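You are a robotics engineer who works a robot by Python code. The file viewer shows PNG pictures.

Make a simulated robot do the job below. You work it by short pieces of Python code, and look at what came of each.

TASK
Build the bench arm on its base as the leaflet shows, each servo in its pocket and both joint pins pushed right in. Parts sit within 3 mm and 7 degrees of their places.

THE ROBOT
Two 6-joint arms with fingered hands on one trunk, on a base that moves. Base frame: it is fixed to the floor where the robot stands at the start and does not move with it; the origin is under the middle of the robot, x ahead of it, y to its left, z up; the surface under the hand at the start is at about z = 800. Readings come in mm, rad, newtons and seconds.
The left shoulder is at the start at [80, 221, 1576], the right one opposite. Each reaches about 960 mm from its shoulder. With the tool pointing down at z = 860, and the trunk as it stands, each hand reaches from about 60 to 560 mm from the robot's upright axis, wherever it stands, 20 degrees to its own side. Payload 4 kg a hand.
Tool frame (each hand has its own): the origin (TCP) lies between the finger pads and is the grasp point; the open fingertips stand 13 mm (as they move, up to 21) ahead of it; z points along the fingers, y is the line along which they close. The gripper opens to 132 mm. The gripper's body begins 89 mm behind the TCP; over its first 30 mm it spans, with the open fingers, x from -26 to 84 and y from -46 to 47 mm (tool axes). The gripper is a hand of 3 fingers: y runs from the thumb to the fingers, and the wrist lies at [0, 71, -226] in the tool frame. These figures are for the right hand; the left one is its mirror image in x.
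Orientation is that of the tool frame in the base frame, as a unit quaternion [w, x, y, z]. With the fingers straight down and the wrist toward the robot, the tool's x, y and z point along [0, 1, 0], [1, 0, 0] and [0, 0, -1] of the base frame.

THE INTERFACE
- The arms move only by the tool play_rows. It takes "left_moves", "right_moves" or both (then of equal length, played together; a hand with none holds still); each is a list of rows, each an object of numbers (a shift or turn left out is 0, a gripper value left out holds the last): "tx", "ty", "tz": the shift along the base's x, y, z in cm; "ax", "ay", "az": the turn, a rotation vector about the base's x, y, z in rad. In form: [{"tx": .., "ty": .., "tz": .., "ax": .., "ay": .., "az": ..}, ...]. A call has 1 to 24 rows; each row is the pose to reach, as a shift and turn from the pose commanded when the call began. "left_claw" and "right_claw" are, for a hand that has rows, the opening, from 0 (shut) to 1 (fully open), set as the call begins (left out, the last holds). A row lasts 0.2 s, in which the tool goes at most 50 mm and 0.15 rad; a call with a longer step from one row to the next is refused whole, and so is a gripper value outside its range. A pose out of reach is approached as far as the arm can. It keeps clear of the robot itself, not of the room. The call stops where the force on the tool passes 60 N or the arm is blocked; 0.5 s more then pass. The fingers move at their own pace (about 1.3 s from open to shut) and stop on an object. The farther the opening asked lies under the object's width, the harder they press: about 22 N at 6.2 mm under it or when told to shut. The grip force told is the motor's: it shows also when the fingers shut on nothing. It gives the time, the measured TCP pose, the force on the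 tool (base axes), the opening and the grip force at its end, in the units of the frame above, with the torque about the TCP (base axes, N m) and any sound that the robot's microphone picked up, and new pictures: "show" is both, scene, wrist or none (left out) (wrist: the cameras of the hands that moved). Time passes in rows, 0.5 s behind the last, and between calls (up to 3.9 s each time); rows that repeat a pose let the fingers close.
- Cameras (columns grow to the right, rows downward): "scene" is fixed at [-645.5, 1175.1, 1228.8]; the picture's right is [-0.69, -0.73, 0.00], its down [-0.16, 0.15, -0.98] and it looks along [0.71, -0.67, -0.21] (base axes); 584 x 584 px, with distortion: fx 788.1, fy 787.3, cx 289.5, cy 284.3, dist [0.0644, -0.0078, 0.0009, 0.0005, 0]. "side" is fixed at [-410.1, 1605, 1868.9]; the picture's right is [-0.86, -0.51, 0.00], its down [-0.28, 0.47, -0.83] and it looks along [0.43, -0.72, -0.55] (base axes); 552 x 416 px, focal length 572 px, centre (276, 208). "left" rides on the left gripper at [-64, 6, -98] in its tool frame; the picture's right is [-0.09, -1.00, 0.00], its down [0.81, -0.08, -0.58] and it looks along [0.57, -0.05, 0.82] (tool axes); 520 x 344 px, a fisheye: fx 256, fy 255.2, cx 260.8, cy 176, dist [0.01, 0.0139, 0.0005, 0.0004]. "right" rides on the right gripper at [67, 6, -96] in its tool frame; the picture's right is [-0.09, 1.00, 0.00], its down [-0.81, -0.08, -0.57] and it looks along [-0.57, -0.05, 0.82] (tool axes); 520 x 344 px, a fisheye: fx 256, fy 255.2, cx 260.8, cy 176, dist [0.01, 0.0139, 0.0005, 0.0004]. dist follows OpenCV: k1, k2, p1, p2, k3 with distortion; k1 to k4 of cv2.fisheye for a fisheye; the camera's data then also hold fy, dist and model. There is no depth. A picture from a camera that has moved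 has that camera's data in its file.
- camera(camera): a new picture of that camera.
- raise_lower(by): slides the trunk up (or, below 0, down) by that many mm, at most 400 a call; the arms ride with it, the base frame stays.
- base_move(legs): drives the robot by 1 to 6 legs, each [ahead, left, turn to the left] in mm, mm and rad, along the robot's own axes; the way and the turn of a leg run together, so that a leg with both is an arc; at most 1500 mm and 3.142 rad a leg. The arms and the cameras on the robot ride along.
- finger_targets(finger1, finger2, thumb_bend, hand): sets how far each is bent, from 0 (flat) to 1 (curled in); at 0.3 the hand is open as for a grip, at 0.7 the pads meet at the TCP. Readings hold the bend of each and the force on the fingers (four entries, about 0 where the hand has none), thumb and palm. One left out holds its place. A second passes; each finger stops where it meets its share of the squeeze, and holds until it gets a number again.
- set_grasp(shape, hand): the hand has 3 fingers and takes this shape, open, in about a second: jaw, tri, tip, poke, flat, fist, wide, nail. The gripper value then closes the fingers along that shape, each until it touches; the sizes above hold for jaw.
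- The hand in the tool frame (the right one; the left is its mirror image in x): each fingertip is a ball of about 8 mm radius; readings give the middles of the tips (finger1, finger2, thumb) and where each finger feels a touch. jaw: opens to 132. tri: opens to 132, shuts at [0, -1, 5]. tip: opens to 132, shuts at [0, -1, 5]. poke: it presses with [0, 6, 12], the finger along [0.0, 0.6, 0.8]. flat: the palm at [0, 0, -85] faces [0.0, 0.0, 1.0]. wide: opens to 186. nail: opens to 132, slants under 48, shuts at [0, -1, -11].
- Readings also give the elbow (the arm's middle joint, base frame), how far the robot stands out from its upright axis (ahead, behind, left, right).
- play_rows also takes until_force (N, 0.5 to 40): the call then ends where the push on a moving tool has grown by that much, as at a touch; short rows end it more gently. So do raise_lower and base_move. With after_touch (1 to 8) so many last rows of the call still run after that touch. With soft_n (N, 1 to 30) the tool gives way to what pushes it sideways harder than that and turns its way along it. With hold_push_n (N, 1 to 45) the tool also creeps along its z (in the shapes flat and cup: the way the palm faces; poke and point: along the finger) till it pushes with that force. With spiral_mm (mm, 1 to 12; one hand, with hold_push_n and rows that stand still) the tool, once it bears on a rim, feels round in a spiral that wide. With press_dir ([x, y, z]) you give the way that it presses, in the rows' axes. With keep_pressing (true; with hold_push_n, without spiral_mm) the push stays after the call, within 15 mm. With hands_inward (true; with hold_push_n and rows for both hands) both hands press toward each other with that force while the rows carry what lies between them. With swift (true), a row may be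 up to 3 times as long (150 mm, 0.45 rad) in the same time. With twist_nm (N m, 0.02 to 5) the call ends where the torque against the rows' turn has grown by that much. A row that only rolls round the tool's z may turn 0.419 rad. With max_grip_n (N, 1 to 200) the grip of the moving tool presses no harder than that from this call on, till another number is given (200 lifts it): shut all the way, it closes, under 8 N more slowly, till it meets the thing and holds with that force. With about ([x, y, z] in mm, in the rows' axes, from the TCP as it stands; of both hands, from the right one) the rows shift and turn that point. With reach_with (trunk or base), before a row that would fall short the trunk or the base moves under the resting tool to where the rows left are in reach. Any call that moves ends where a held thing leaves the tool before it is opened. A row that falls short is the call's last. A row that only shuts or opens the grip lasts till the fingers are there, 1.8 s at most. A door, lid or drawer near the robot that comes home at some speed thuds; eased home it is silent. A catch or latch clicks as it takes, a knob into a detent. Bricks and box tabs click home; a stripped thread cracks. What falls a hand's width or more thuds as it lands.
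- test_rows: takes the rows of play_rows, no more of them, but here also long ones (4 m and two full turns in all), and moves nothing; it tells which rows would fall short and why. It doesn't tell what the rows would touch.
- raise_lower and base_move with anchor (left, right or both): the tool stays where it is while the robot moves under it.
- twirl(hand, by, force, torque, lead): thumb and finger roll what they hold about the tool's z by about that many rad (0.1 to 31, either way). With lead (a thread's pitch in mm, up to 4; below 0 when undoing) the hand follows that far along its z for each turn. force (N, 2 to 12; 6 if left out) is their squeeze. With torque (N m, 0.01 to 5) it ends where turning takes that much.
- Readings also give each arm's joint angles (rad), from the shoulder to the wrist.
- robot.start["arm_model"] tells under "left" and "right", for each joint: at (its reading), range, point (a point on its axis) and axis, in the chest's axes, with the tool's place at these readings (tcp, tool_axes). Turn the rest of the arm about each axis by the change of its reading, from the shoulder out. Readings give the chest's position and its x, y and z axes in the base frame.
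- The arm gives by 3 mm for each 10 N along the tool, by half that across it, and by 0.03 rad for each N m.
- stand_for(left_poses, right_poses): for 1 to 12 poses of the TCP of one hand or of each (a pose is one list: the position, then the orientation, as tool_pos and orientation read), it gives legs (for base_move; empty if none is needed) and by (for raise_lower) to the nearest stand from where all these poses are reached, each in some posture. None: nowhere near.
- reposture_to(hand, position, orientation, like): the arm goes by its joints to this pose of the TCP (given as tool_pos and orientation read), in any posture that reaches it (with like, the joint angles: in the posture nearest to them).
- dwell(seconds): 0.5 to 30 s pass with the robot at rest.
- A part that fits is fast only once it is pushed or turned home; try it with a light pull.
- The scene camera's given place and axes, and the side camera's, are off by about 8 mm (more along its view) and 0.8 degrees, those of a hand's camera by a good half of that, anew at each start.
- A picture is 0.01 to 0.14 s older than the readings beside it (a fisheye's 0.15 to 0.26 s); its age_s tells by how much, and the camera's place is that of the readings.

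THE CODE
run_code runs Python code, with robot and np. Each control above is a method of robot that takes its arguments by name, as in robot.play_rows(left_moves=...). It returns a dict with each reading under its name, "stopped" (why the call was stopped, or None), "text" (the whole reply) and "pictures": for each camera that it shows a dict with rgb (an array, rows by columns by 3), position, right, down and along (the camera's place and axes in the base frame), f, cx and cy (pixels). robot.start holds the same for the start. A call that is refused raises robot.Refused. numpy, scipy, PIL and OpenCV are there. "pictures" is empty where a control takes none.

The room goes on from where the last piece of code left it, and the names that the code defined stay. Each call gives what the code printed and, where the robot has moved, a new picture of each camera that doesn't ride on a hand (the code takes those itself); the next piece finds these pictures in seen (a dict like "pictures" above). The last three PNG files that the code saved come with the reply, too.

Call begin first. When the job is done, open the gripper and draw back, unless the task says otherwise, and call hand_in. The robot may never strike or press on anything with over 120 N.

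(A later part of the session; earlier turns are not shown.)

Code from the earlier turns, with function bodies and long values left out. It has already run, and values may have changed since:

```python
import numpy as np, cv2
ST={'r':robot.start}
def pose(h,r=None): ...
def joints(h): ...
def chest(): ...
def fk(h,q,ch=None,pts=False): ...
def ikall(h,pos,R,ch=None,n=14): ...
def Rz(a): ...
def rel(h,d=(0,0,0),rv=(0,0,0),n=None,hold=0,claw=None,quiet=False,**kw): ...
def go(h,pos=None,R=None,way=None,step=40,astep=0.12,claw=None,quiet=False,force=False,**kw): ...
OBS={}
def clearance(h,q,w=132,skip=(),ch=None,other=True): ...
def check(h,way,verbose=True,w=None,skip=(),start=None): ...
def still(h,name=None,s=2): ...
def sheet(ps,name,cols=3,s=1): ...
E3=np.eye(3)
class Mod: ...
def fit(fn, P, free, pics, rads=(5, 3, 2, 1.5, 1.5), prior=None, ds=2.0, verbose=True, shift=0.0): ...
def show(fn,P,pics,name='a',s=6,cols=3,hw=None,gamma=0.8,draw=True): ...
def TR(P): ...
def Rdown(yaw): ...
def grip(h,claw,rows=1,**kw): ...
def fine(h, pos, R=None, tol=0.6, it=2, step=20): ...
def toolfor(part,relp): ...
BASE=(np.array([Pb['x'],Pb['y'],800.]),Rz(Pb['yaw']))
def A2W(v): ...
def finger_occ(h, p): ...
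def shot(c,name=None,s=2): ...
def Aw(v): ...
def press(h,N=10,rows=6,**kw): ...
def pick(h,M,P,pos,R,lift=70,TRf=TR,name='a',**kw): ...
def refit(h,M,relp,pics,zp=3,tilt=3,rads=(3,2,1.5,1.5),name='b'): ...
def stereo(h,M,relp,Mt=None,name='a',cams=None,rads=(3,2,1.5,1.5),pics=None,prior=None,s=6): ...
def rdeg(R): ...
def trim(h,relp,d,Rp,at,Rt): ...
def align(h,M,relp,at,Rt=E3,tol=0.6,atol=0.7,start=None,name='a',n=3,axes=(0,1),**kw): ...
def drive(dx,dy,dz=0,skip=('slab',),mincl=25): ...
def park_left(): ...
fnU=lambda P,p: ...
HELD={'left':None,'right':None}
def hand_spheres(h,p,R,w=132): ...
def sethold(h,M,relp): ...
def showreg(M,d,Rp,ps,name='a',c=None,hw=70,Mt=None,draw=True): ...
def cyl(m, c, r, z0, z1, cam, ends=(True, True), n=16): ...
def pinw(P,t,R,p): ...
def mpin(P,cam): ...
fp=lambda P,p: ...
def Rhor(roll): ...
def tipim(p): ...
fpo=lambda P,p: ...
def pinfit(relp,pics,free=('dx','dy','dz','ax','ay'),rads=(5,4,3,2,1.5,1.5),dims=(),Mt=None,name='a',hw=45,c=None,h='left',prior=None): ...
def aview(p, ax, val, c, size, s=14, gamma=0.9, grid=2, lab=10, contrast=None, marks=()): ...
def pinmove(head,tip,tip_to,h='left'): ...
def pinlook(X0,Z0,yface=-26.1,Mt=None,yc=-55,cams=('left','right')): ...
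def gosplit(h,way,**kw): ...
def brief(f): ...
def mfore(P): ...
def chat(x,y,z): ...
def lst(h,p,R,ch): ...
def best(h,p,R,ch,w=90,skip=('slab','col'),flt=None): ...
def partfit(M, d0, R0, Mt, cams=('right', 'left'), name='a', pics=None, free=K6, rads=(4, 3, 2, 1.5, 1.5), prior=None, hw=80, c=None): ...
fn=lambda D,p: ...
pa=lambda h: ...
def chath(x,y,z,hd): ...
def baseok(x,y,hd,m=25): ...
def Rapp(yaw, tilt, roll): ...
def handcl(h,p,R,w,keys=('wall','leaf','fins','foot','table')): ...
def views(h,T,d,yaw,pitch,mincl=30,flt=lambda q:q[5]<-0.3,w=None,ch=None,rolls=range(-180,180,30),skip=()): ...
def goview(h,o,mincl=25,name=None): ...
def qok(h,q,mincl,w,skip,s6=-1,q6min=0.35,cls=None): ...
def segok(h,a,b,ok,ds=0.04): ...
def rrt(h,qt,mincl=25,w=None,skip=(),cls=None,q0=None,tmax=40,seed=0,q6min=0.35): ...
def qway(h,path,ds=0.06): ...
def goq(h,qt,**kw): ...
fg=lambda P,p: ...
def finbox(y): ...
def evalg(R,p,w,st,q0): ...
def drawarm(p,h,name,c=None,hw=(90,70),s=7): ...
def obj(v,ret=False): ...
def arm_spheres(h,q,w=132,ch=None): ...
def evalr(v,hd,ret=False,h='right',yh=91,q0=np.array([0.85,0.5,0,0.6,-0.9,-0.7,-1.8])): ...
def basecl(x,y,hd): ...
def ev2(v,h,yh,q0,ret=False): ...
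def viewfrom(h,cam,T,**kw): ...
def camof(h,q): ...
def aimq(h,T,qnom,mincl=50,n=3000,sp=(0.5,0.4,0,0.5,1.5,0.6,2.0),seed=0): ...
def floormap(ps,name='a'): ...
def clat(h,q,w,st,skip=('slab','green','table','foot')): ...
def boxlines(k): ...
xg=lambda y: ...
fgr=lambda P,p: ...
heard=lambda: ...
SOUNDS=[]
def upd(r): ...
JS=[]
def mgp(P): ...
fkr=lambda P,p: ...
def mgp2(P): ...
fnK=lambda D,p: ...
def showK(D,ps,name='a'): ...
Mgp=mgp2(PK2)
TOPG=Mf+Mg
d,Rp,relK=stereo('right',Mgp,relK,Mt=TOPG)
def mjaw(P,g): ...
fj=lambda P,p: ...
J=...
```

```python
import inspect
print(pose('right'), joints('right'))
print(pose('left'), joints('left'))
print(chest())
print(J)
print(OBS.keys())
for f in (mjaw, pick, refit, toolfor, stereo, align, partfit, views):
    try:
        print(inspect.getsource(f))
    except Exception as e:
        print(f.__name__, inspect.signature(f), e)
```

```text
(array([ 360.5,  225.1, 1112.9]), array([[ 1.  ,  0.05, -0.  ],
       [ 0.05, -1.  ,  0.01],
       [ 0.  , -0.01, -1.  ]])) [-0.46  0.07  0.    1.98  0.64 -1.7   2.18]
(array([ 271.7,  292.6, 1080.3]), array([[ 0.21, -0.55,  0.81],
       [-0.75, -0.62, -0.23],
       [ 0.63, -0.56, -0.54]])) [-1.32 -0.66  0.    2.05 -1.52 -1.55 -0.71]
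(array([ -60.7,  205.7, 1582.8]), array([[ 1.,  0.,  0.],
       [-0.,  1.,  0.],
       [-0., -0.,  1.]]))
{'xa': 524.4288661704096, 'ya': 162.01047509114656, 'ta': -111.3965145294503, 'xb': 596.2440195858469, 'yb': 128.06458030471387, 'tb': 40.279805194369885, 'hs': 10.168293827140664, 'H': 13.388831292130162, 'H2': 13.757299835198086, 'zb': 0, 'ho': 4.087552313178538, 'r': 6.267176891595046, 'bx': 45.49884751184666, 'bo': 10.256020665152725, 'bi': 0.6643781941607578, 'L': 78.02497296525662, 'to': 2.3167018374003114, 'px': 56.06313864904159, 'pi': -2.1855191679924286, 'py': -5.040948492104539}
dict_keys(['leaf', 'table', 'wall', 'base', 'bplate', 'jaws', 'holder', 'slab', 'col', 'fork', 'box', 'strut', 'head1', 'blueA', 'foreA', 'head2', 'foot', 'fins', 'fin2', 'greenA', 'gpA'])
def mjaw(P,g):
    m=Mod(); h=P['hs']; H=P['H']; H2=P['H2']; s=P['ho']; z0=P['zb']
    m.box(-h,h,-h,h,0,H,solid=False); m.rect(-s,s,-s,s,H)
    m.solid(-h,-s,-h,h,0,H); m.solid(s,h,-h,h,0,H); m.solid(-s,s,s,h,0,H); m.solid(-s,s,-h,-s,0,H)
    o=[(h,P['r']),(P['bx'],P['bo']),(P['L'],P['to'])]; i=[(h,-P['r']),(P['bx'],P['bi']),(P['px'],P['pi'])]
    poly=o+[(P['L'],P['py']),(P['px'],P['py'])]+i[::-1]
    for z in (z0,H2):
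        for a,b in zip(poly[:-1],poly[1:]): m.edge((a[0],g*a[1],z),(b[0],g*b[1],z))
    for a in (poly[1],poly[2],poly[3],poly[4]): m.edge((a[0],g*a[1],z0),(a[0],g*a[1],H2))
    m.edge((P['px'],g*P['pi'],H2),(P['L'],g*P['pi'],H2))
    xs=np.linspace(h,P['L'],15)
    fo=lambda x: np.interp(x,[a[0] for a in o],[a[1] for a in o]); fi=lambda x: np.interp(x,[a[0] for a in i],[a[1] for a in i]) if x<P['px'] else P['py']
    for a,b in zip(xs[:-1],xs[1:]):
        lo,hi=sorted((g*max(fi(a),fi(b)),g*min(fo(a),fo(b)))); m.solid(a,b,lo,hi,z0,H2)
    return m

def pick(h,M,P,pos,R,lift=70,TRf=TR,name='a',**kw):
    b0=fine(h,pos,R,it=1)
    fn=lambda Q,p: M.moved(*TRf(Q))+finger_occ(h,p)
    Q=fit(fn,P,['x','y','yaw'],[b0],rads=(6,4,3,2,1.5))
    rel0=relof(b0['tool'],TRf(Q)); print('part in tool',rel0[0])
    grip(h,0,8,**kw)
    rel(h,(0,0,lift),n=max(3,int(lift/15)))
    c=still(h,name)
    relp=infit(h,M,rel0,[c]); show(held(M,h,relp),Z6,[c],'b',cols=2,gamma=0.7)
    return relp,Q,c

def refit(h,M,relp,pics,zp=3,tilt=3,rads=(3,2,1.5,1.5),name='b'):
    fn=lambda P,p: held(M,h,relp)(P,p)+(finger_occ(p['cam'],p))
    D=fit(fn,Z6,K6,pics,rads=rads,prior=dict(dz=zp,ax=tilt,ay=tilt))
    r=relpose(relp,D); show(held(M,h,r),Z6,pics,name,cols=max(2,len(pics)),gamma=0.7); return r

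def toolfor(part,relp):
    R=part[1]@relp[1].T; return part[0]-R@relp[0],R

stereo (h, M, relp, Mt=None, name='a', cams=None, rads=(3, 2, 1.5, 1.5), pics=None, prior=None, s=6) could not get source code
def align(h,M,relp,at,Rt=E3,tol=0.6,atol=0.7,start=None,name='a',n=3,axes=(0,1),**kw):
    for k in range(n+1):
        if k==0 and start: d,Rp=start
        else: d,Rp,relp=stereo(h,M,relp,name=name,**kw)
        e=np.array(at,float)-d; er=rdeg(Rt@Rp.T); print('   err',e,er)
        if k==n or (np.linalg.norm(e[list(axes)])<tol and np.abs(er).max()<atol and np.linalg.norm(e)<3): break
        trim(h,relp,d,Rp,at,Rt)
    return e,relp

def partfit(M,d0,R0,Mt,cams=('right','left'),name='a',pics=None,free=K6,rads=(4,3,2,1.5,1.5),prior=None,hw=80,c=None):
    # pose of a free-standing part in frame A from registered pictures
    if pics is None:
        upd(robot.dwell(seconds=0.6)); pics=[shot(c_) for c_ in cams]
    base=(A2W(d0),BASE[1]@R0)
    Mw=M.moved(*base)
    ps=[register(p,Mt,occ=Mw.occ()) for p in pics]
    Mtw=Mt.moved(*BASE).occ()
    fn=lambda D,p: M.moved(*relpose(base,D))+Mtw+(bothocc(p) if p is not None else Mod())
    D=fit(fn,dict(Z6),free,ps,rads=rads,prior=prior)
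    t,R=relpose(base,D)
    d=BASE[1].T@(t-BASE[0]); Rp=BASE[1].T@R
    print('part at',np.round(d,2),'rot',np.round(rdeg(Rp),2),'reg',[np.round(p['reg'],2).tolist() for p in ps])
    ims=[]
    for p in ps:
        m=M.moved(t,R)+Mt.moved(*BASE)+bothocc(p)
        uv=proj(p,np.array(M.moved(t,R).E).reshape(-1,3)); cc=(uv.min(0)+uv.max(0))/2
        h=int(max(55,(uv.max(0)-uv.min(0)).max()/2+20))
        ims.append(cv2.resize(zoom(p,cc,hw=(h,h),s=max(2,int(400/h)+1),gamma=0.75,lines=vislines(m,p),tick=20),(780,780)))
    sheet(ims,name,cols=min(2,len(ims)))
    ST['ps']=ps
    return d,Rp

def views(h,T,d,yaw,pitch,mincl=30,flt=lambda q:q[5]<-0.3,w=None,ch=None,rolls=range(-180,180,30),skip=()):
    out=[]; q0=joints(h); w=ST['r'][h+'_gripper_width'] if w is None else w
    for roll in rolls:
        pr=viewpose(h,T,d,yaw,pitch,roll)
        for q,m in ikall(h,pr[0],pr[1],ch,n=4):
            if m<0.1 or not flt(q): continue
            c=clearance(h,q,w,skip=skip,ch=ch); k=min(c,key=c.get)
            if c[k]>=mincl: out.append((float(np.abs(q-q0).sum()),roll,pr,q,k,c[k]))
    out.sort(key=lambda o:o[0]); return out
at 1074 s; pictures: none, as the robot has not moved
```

```python
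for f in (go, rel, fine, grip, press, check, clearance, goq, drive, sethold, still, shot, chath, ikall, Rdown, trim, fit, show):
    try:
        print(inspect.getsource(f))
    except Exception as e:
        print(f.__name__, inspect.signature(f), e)
print(OBS)
a=shot('scene'); b=shot('side'); c=shot('right'); d=shot('left')
sheet([a['rgb'],b['rgb'],c['rgb'],d['rgb']],'a',cols=2)
```

```text
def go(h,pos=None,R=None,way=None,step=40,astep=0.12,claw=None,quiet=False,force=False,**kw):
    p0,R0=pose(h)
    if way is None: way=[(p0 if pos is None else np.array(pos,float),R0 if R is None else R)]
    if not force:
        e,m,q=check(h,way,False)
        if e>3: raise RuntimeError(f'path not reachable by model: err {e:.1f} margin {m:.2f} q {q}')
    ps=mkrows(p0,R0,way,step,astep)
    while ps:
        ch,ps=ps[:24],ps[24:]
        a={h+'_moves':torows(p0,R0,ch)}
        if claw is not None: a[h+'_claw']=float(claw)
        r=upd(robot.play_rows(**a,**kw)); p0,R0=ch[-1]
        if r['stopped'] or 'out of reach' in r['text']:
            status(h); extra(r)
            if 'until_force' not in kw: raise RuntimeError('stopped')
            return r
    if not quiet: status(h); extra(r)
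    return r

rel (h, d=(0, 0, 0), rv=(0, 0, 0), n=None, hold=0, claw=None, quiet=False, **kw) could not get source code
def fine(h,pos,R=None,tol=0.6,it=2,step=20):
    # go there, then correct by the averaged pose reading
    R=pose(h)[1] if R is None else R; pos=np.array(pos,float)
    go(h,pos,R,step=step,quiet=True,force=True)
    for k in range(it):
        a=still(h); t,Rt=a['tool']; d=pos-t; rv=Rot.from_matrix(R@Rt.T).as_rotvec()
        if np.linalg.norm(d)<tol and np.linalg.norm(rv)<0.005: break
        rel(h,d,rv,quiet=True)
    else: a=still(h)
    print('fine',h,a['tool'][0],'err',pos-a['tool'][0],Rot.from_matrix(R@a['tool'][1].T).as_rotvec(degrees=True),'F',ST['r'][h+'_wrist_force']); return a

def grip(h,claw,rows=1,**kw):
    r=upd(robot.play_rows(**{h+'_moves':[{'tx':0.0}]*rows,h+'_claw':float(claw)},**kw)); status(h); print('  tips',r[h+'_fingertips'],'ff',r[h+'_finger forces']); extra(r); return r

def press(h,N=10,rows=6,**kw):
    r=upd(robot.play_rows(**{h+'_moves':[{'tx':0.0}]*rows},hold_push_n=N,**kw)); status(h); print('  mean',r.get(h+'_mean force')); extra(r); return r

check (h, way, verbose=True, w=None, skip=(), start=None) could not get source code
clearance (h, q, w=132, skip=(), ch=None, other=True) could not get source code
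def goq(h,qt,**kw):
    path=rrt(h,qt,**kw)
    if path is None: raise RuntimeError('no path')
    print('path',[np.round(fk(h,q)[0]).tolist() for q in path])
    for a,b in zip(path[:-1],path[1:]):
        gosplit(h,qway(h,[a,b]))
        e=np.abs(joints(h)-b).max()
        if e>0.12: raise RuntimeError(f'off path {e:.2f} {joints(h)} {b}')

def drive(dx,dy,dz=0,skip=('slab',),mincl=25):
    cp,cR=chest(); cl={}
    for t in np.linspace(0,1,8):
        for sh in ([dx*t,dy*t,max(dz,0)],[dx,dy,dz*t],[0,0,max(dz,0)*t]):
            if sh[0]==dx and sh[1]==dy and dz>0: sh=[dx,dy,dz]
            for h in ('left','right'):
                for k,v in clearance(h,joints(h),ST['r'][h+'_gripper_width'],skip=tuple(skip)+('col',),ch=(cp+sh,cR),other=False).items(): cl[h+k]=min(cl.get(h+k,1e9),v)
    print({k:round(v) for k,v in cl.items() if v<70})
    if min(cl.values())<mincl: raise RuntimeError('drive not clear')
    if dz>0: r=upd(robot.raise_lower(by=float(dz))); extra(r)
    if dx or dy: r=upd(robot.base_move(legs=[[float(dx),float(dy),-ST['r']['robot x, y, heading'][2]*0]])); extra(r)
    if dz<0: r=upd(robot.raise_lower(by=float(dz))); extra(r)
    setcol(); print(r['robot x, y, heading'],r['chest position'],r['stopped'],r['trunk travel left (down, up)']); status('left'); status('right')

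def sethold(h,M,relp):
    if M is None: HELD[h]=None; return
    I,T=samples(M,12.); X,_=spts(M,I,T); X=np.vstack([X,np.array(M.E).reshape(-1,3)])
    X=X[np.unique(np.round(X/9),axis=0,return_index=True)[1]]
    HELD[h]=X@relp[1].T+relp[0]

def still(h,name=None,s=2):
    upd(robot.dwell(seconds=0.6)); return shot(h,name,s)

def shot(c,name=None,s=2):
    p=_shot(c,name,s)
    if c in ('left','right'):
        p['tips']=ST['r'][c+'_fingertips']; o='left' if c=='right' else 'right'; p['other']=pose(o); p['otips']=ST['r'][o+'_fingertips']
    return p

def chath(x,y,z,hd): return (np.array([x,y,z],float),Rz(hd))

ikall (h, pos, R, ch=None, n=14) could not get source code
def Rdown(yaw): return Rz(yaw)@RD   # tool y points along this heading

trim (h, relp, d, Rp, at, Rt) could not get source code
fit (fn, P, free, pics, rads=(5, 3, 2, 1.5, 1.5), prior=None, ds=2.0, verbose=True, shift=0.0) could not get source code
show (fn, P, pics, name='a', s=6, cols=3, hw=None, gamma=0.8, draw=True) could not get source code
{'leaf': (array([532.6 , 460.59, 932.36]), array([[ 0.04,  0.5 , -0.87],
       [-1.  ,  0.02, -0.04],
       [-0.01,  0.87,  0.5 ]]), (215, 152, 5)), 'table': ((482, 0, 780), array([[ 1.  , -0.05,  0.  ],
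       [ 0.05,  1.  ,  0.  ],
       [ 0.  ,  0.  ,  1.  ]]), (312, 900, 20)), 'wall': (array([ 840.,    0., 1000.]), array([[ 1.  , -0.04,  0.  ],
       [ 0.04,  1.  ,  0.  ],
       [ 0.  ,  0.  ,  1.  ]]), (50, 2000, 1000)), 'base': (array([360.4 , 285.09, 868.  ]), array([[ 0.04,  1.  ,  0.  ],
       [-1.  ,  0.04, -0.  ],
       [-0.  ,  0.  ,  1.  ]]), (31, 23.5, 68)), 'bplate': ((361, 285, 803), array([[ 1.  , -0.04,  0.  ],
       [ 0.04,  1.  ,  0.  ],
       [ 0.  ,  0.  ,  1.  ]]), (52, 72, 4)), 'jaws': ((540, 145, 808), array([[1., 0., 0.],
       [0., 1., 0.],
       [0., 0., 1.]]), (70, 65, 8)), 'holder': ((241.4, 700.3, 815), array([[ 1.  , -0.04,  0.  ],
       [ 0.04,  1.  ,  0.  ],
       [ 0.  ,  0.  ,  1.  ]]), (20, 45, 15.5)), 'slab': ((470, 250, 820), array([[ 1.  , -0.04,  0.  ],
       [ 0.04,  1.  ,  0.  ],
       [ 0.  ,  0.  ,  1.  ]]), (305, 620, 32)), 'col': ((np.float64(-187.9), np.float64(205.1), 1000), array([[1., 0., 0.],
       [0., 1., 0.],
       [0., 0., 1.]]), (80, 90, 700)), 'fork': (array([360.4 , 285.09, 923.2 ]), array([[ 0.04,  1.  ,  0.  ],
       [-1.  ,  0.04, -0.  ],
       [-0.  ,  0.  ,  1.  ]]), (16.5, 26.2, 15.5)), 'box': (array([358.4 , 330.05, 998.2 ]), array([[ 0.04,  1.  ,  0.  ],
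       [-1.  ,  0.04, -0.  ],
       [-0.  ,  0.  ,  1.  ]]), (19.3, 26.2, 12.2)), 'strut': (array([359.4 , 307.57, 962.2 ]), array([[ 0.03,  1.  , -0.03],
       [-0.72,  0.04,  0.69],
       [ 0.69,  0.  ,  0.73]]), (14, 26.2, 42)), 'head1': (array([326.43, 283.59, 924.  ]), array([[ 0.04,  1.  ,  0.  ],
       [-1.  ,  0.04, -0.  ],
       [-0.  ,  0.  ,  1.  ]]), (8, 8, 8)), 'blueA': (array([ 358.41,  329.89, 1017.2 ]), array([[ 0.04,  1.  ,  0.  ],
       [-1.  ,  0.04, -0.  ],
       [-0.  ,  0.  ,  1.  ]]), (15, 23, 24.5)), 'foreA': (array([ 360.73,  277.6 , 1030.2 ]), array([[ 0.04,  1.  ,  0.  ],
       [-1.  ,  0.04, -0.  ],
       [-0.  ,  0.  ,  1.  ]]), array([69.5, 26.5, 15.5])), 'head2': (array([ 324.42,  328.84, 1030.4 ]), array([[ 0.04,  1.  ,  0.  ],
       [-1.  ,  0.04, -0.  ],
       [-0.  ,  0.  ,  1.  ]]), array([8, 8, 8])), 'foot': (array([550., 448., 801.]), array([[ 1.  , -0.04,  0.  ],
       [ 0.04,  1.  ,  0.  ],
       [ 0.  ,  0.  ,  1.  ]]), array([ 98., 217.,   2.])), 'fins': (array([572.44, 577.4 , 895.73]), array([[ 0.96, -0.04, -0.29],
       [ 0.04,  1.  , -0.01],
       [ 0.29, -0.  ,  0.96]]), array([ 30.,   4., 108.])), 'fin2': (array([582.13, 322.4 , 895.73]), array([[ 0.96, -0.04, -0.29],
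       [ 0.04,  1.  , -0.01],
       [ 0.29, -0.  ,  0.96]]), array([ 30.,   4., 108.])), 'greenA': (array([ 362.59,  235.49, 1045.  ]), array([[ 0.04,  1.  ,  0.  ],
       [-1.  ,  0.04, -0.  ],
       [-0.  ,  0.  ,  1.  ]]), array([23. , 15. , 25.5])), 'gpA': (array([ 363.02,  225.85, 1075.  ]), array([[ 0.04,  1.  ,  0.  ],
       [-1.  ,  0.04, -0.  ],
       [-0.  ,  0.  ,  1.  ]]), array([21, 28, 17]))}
at 1074 s; pictures: a.png
```

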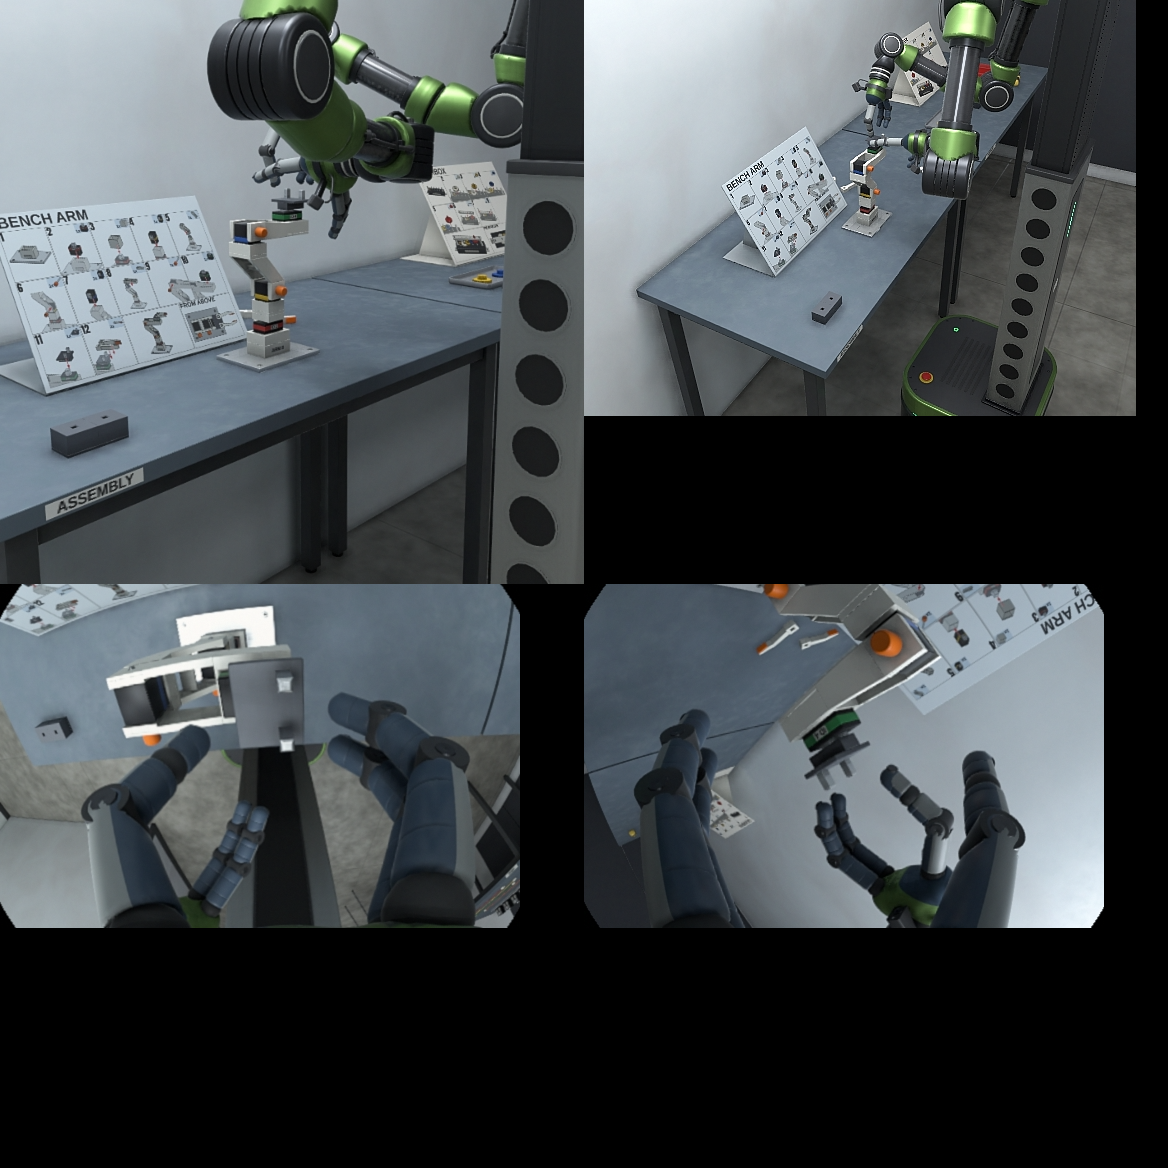

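```python
import os
print([f for f in os.listdir('.') if f.endswith('.png')])
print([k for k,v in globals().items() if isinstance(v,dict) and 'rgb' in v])
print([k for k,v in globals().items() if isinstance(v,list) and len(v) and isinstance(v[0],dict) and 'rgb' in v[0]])
MA=mjaw(J,1); MB=mjaw(J,-1)
PA=dict(x=J['xa'],y=J['ya'],z=800.,yaw=J['ta']); PB=dict(x=J['xb'],y=J['yb'],z=800.,yaw=J['tb'])
print(TR(PA))
fn=lambda P,p: MA.moved(*TR(PA))+MB.moved(*TR(PB))
show(fn,{},JS,'a',cols=2,draw=False)
print(ST['r']['trunk travel left (down, up)'],ST['r']['robot x, y, heading'])
```

```text
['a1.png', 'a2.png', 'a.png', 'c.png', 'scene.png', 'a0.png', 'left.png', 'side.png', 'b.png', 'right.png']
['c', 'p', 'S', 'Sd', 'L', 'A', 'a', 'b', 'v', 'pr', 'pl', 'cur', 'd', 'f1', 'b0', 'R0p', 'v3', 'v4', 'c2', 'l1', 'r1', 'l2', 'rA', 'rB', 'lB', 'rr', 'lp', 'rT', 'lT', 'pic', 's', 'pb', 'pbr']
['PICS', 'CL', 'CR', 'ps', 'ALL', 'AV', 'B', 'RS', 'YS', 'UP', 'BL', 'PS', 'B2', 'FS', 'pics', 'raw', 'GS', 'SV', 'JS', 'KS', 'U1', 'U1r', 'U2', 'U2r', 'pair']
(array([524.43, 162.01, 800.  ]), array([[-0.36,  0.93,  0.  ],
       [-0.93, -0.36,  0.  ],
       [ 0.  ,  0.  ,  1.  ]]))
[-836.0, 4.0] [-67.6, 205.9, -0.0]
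at 1074 s; pictures: a.png
```

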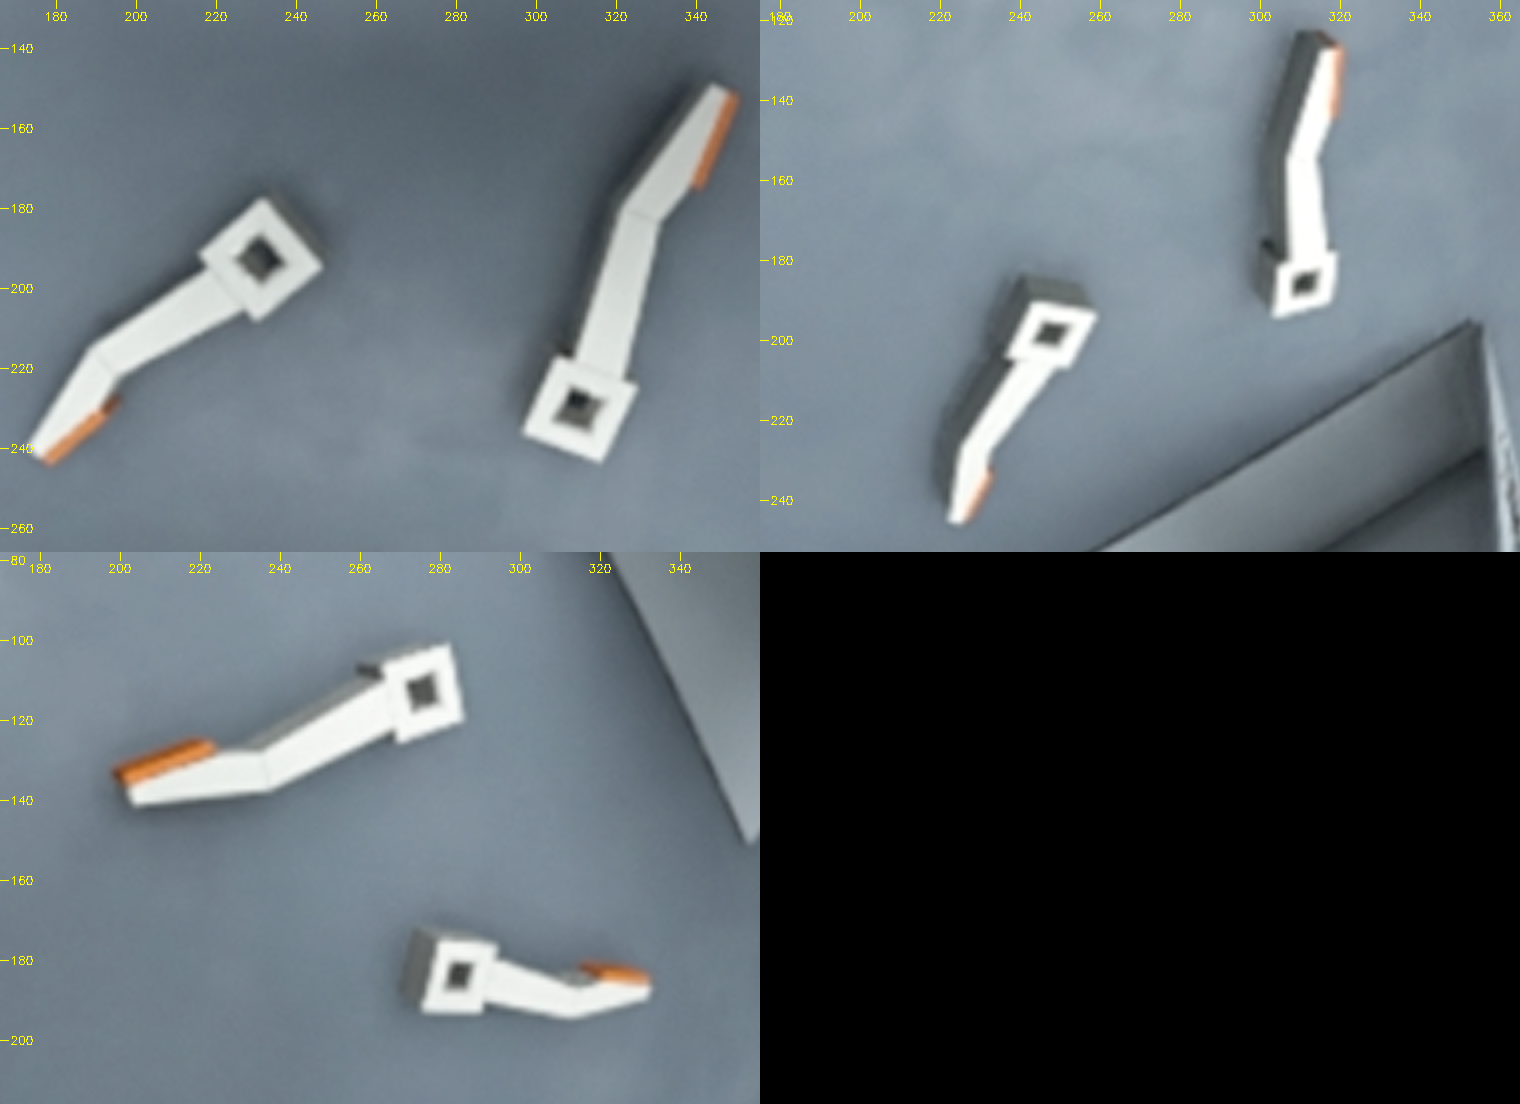

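```python
def jgrasp(P,g,dh,xl=31.,z=814.):
    fo=np.interp(xl,[J['hs'],J['bx']],[J['r'],J['bo']]); fi=np.interp(xl,[J['hs'],J['bx']],[-J['r'],J['bi']])
    t,R=TR(P); p=t+R@np.array([xl,g*(fo+fi)/2,0]); p[2]=z
    return p,Rdown(P['yaw']+dh)
print(np.degrees(np.arctan2(J['bi']+J['r'],J['bx']-J['hs'])),np.degrees(np.arctan2(J['bo']-J['r'],J['bx']-J['hs'])))
pA,RA=jgrasp(PA,1,-79); print(pA,RA)
cp,cR=chest()
for dx,dz in ((0,0),(0,-60),(0,-120),(0,-200),(60,-100),(100,-100)):
    for nm,(p,R) in (('A',jgrasp(PA,1,-79)),('B',jgrasp(PB,-1,-96))):
        s=ikall('right',p,R,(cp+[dx,0,dz],cR))
        print(dx,dz,nm,[(np.round(q,2).tolist(),round(m,2)) for q,m in s if q[5]<0][:3])
```

```text
11.099962574003749 6.441456452026691
[516.12 131.97 814.  ] [[-0.18 -0.98  0.  ]
 [-0.98  0.18  0.  ]
 [ 0.    0.   -1.  ]]
0 0 A [([-0.36, 0.46, 0.0, 0.51, -0.8, -0.48, -1.97], 0.47)]
0 0 B []
0 -60 A [([-0.36, 0.29, 0.0, 0.98, -0.52, -0.72, -2.3], 0.7)]
0 -60 B []
0 -120 A [([-0.36, 0.23, 0.0, 1.25, -0.43, -0.91, -2.43], 0.57)]
0 -120 B []
0 -200 A [([-0.36, 0.22, 0.0, 1.51, -0.38, -1.13, -2.54], 0.46)]
0 -200 B []
60 -100 A [([-0.41, 0.08, 0.0, 1.38, -0.47, -0.92, -2.36], 0.64)]
60 -100 B []
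100 -100 A [([-0.46, -0.02, 0.0, 1.5, -0.49, -0.95, -2.33], 0.68)]
100 -100 B [([-0.19, 0.65, 0.0, 0.52, 0.63, -1.51, 1.01], 0.49)]
at 1074 s; pictures: none, as the robot has not moved
```

```python
rel('right',(0,0,30))
s=[(q,m) for q,m in ikall('right',pA+[0,0,90],RA) if q[5]<0]
print(s)
qA=s[0][0]
print({k:round(v) for k,v in clearance('right',qA,58).items() if v<90})
path=rrt('right',qA,mincl=20,cls={'col':15})
print(None if path is None else [(np.round(fk('right',q)[0]).tolist(),np.round(q,2).tolist()) for q in path])
```

```text
right p [ 361.2  225.3 1141.1] z [-0.    0.01 -1.  ] y [ 0.05 -1.   -0.01] F [-0.5, 0.5, 0.4] T [-0.01, 0.03, -0.02] w 58.0 gf 0.0 q [-0.456, 0.105, 0.0, 2.035, 0.651, -1.766, 2.231] stop None
  >> right joints allow a turn about the tool's z of: [0.873, -0.349]
[(array([-0.36,  0.26,  0.  ,  1.13, -0.47, -0.82, -2.38]), 0.6261880110308882)]
{'leaf': 85, 'table': 90, 'jaws': 74, 'slab': 38, 'foreA': 68, 'greenA': 61, 'gpA': 38}
[([359.0, 224.0, 1142.0], [-0.46, 0.1, 0.0, 2.04, 0.65, -1.77, 2.23]), ([618.0, 227.0, 1165.0], [-0.34, 0.2, 0.0, 1.66, -0.23, -1.07, -0.92]), ([516.0, 132.0, 904.0], [-0.36, 0.26, 0.0, 1.13, -0.47, -0.82, -2.38])]
at 1075 s; pictures: scene, side
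```

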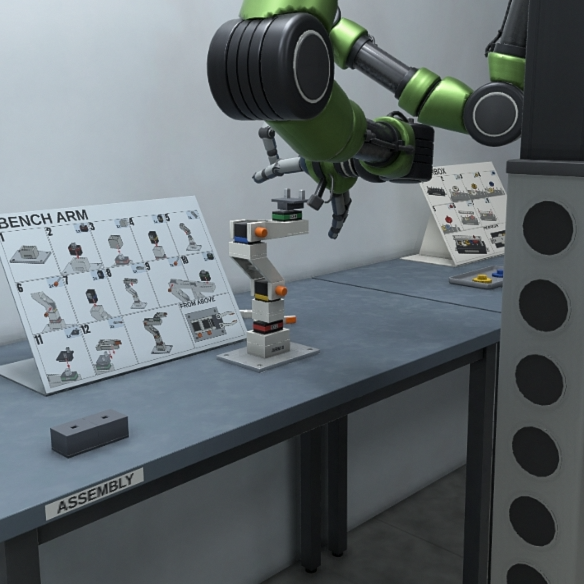

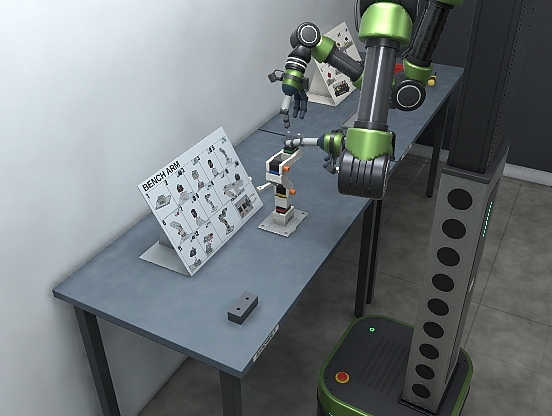

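```python
p0,R0=pose('right')
way=[(np.array([400,150,1145.]),R0),(np.array([430,60,1110.]),R0)]
print(check('right',way,True))
go('right',way=way)
path=rrt('right',qA,mincl=45,cls={'col':15,'slab':30})
print(None if path is None else [(np.round(fk('right',q)[0]).tolist(),np.round(q,2).tolist()) for q in path])
```

```text
check right err 0.0 margin 0.07 q [-0.02  0.15  0.    1.87  0.76 -1.94  1.85] {'greenA': 59, 'gpA': 37}
(3.2528843301506083e-07, 0.07145200347486047, array([-0.02,  0.15,  0.  ,  1.87,  0.76, -1.94,  1.85]))
right p [ 431.    61.  1111.2] z [-0.    0.01 -1.  ] y [ 0.05 -1.   -0.01] F [-0.8, -0.4, 0.0] T [-0.01, 0.01, 0.0] w 58.0 gf 0.0 q [-0.012, 0.145, 0.0, 1.885, 0.768, -1.937, 1.855] stop None
  >> right joints allow a turn about the tool's z of: [1.222, 0.0]
goal not ok {'slab': 38, 'gpA': 39}
None
at 1077 s; pictures: scene, side
```

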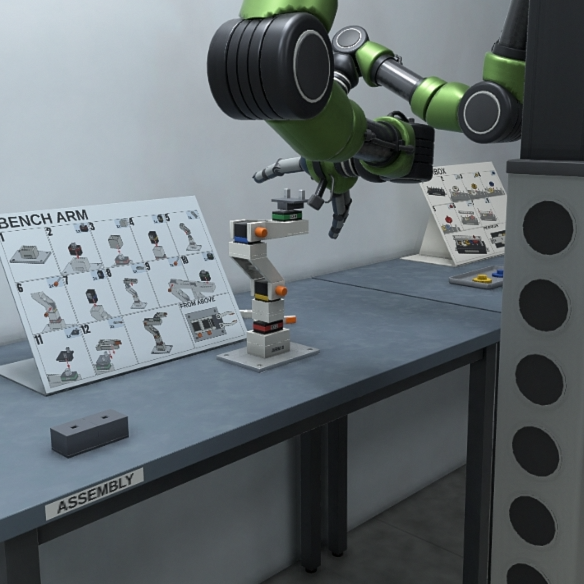

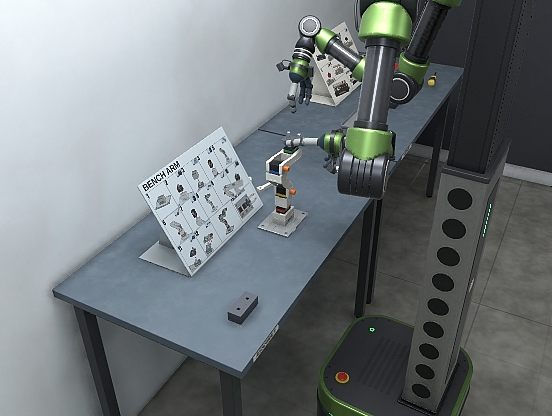

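```python
for z in (0,30,60,90,150):
    q=[q for q,m in ikall('right',pA+[0,0,z],RA) if q[5]<0][0]
    print(z,np.round(q,2),{k:round(v) for k,v in clearance('right',q,40,skip=('slab','jaws','table')).items() if v<90})
OBS['jawA']=(A2W((102,18.2,282)),BASE[1],(45,12,8))
pB,RB=jgrasp(PB,-1,-96)
cp,cR=chest()
for dx,dy,dz in ((100,0,-100),(100,0,-200),(100,-80,-150),(130,-80,-150),(160,0,-150),(60,0,-250),(0,0,-300)):
    for z in (0,90):
        s=[(q,m) for q,m in ikall('right',pB+[0,0,z],RB,(cp+[dx,dy,dz],cR)) if q[5]<0]
        for q,m in s[:1]:
            print(dx,dy,dz,z,np.round(q,2),round(m,2),{k:round(v) for k,v in clearance('right',q,40,skip=('slab','jaws','table','col'),ch=(cp+[dx,dy,dz],cR),other=False).items() if v<90})
# other way round for B
pB2,RB2=jgrasp(PB,-1,79)
for dx,dy,dz in ((0,0,0),(0,0,-100),(0,0,-200),(100,0,-100),(100,-80,-100)):
    for z in (0,90):
        s=[(q,m) for q,m in ikall('right',pB2+[0,0,z],RB2,(cp+[dx,dy,dz],cR)) if q[5]<0]
        for q,m in s[:1]:
            print('B2',dx,dy,dz,z,np.round(q,2),round(m,2),{k:round(v) for k,v in clearance('right',q,40,skip=('slab','jaws','table','col'),ch=(cp+[dx,dy,dz],cR),other=False).items() if v<90})
del OBS['jawA']
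```

```text
0 [-0.36  0.46  0.    0.5  -0.81 -0.48 -1.96] {'leaf': 69, 'bplate': 87, 'foreA': 34, 'foot': 71, 'greenA': 43, 'gpA': 32}
30 [-0.36  0.35  0.    0.79 -0.61 -0.61 -2.19] {'leaf': 73, 'foreA': 37, 'foot': 78, 'greenA': 44, 'gpA': 30}
60 [-0.36  0.3   0.    0.98 -0.53 -0.72 -2.3 ] {'leaf': 78, 'foreA': 49, 'greenA': 49, 'gpA': 30}
90 [-0.36  0.26  0.    1.12 -0.47 -0.82 -2.37] {'leaf': 85, 'foreA': 68, 'greenA': 61, 'gpA': 38}
150 [-0.36  0.22  0.    1.35 -0.41 -0.99 -2.48] {'gpA': 75}
100 0 -100 0 [-0.19  0.65  0.    0.51  0.63 -1.51  1.01] 0.48 {'leaf': 73, 'wall': 73, 'foot': 54, 'jawA': 65}
100 0 -100 90 [-0.19  0.51  0.    1.04  0.65 -1.81  1.24] 0.2 {'leaf': 58, 'wall': 73, 'jawA': 60}
100 0 -200 0 [-0.19  0.51  0.    1.07  0.66 -1.84  1.26] 0.17 {'leaf': 73, 'wall': 73, 'foot': 54, 'jawA': 47}
100 -80 -150 0 [-0.33  0.64  0.    0.7   0.67 -1.56  1.22] 0.44 {'leaf': 73, 'wall': 73, 'foot': 54, 'jawA': 83}
100 -80 -150 90 [-0.33  0.57  0.    1.09  0.69 -1.81  1.42] 0.2 {'leaf': 58, 'wall': 73, 'jawA': 86}
130 -80 -150 0 [-0.35  0.51  0.    0.92  0.67 -1.62  1.29] 0.38 {'leaf': 73, 'wall': 73, 'foot': 54, 'jawA': 84}
130 -80 -150 90 [-0.35  0.48  0.    1.24  0.7  -1.85  1.47] 0.16 {'leaf': 58, 'wall': 73, 'jawA': 88}
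160 0 -150 0 [-0.21  0.33  0.    1.2   0.65 -1.78  1.24] 0.22 {'leaf': 73, 'wall': 73, 'foot': 54, 'jawA': 52}
160 0 -150 90 [-0.21  0.33  0.    1.47  0.71 -1.99  1.42] 0.02 {'leaf': 58, 'wall': 73, 'jawA': 53}
60 0 -250 0 [-0.18  0.63  0.    1.    0.67 -1.89  1.28] 0.12 {'leaf': 73, 'wall': 73, 'foot': 54, 'jawA': 46}
0 0 -300 0 [-0.16  0.88  0.    0.69  0.65 -1.85  1.23] 0.15 {'leaf': 73, 'wall': 73, 'foot': 54, 'jawA': 40}
B2 0 0 -100 90 [-0.38  0.78  0.    0.55 -0.72 -1.31 -1.52] 0.52 {'leaf': 24, 'greenA': 89, 'gpA': 64, 'jawA': 43}
B2 0 0 -200 0 [-0.38  0.76  0.    0.63 -0.71 -1.34 -1.56] 0.59 {'leaf': -11, 'foreA': 37, 'foot': 48, 'fin2': 64, 'greenA': 36, 'gpA': 21, 'jawA': -35}
B2 0 0 -200 90 [-0.38  0.7   0.    1.   -0.69 -1.58 -1.76] 0.42 {'leaf': 24, 'foreA': 51, 'greenA': 44, 'gpA': 29, 'jawA': -32}
B2 100 0 -100 0 [-0.45  0.47  0.    0.83 -0.72 -1.32 -1.44] 0.68 {'leaf': -11, 'foreA': 54, 'foot': 48, 'fin2': 64, 'greenA': 54, 'gpA': 36, 'jawA': -20}
B2 100 0 -100 90 [-0.45  0.4   0.    1.21 -0.7  -1.56 -1.65] 0.45 {'leaf': 24, 'foreA': 73, 'greenA': 66, 'gpA': 46, 'jawA': -7}
B2 100 -80 -100 0 [-0.58  0.7   0.    0.42 -0.74 -1.27 -1.23] 0.38 {'leaf': -11, 'foreA': 89, 'foot': 48, 'fin2': 64, 'greenA': 86, 'gpA': 66, 'jawA': 20}
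B2 100 -80 -100 90 [-0.58  0.53  0.    1.   -0.7  -1.58 -1.5 ] 0.42 {'leaf': 24, 'gpA': 73, 'jawA': 25}
at 1077 s; pictures: none, as the robot has not moved
```

```python
pm=pA+[10,-60,130]
qm=[q for q,m in ikall('right',pm,RA) if q[5]<0][0]
print(qm,{k:round(v) for k,v in clearance('right',qm,58).items() if v<90})
goq('right',qm,mincl=60,cls={'col':15,'slab':30})
go('right',pA+[0,0,110],RA)
a1=still('right','a')
```

```text
[-0.23  0.21  0.    1.31 -0.34 -0.89 -2.61] {'slab': 78}
start not ok {}
path [[427.0, 59.0, 1111.0], [626.0, 64.0, 1119.0], [526.0, 72.0, 944.0]]
right p [ 635.2   58.9 1154.1] z [ 0.87  0.4  -0.29] y [0.17 0.3  0.94] F [-0.5, -0.1, -0.6] T [-0.01, 0.03, 0.04] w 58.0 gf 0.0 q [-0.014, 0.154, 0.0, 1.719, 0.112, -1.276, -0.536] stop None
  >> right joints allow a turn about the tool's z of: [3.665, -1.745]
right p [ 625.3   64.5 1118.4] z [ 0.66  0.57 -0.49] y [-0.29  0.79  0.54] F [0.5, 0.2, -0.6] T [-0.03, 0.01, -0.02] w 58.0 gf 0.0 q [-0.017, 0.162, 0.0, 1.66, -0.091, -1.061, -1.3] stop None
  >> right joints allow a turn about the tool's z of: [4.712, -0.873]
right p [527.5  71.6 944.8] z [-0.  0. -1.] y [-0.98  0.18  0.  ] F [0.3, 0.0, -0.1] T [0.0, 0.0, -0.01] w 58.0 gf 0.0 q [-0.225, 0.195, 0.0, 1.332, -0.326, -0.895, -2.618] stop None
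  >> right joints allow a turn about the tool's z of: [5.76, -0.175]
right p [514.9 132.7 923.3] z [ 0.  0. -1.] y [-0.98  0.18  0.  ] F [-0.1, 0.9, -0.2] T [-0.01, -0.03, 0.0] w 58.0 gf 0.1 q [-0.361, 0.225, 0.0, 1.23, -0.44, -0.881, -2.423] stop None
  >> right joints allow a turn about the tool's z of: [1.92, -0.349]
at 1095 s; pictures: scene, side, a.png
```

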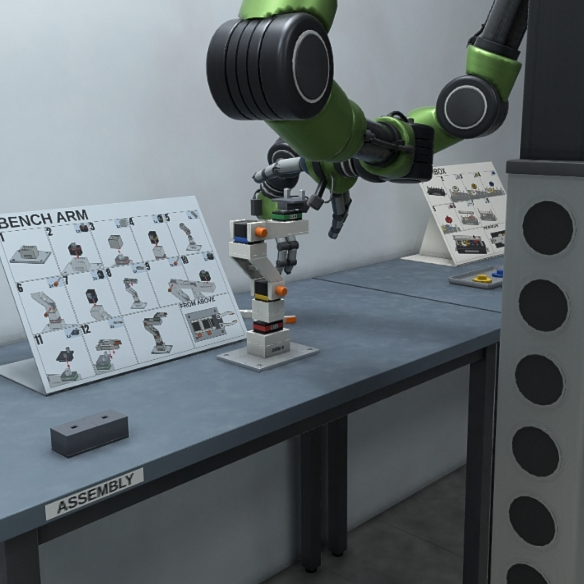

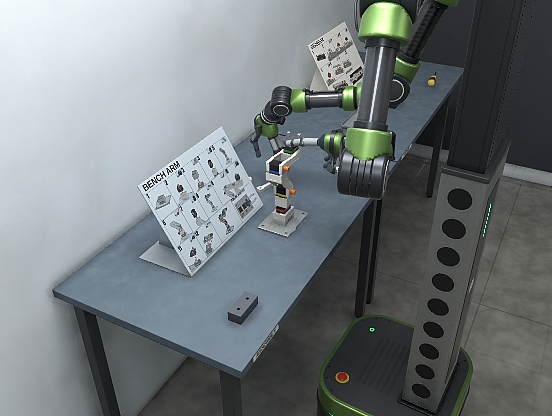

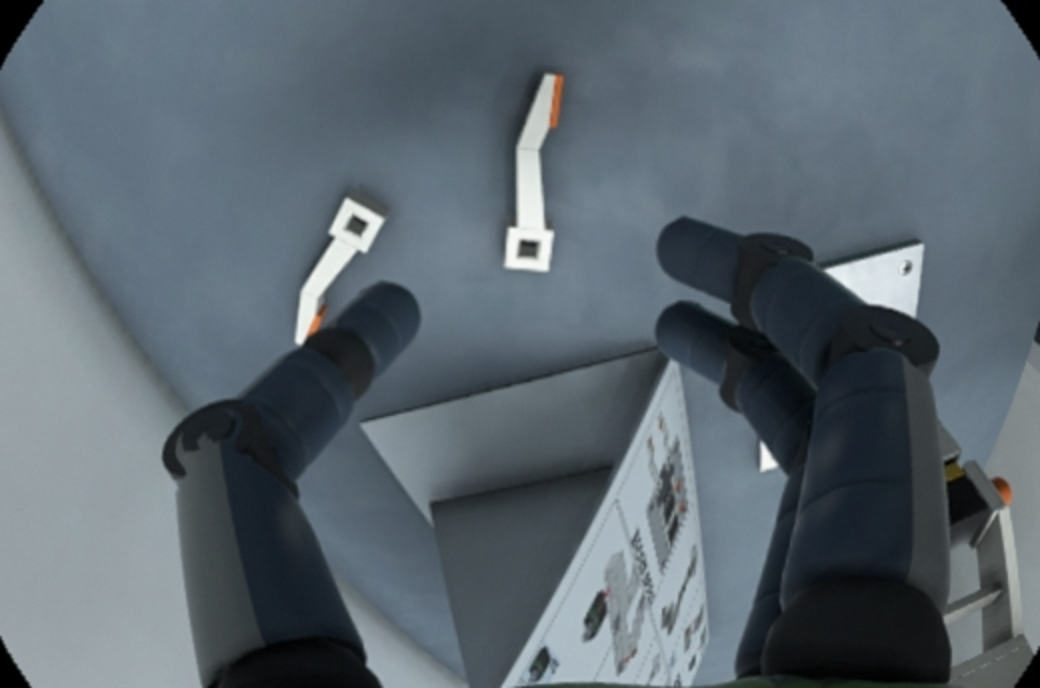

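```python
grip('right',0.33,3)
go('right',pA+[0,0,45],RA)
a2=still('right')
fn=lambda Q,p: MA.moved(*TR(Q))+finger_occ('right',p)
for p in (a1,a2):
    Q=fit(fn,dict(PA),['x','y','yaw'],[p],rads=(6,4,3,2,1.5)); print(Q)
PA2=Q
show(fn,PA2,[a1,a2],'a',cols=2,s=7)
show(fn,PA2,[a1,a2],'b',cols=2,s=7,draw=False)
```

```text
right p [515.  132.6 923.3] z [-0.  0. -1.] y [-0.98  0.18  0.  ] F [-0.3, 0.3, -0.3] T [0.01, 0.02, 0.04] w 42.9 gf 0.1 q [-0.36, 0.225, 0.0, 1.232, -0.438, -0.881, -2.423] stop None
  tips [[11.7, 30.3, 5.6], [-12.0, 28.7, 4.7], [-0.4, -30.5, 4.2]] ff [0.1, 0.0, 0.1, 0.1, 0.0, 0.0]
  >> right joints allow a turn about the tool's z of: [1.92, -0.349]
right p [515.9 131.5 858.4] z [ 0.   -0.01 -1.  ] y [-0.98  0.19 -0.01] F [0.2, 0.1, 0.7] T [0.01, -0.03, 0.03] w 43.3 gf 0.0 q [-0.363, 0.302, 0.0, 0.923, -0.569, -0.682, -2.246] stop None
  >> right joints allow a turn about the tool's z of: [1.047, -0.349]
x=525.08(0.1) y=162.72(0.2) yaw=-111.43(0.2) | n 191 med 0.19
{'x': 525.0778705865596, 'y': 162.71522415937437, 'z': 800.0, 'yaw': -111.43018687151717}
x=523.75(0.1) y=163.03(0.2) yaw=-111.33(0.1) | n 172 med 0.21
{'x': 523.7539978740326, 'y': 163.030688348222, 'z': 800.0, 'yaw': -111.32559978904011}
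at 1098 s; pictures: scene, side, a.png, b.png
```

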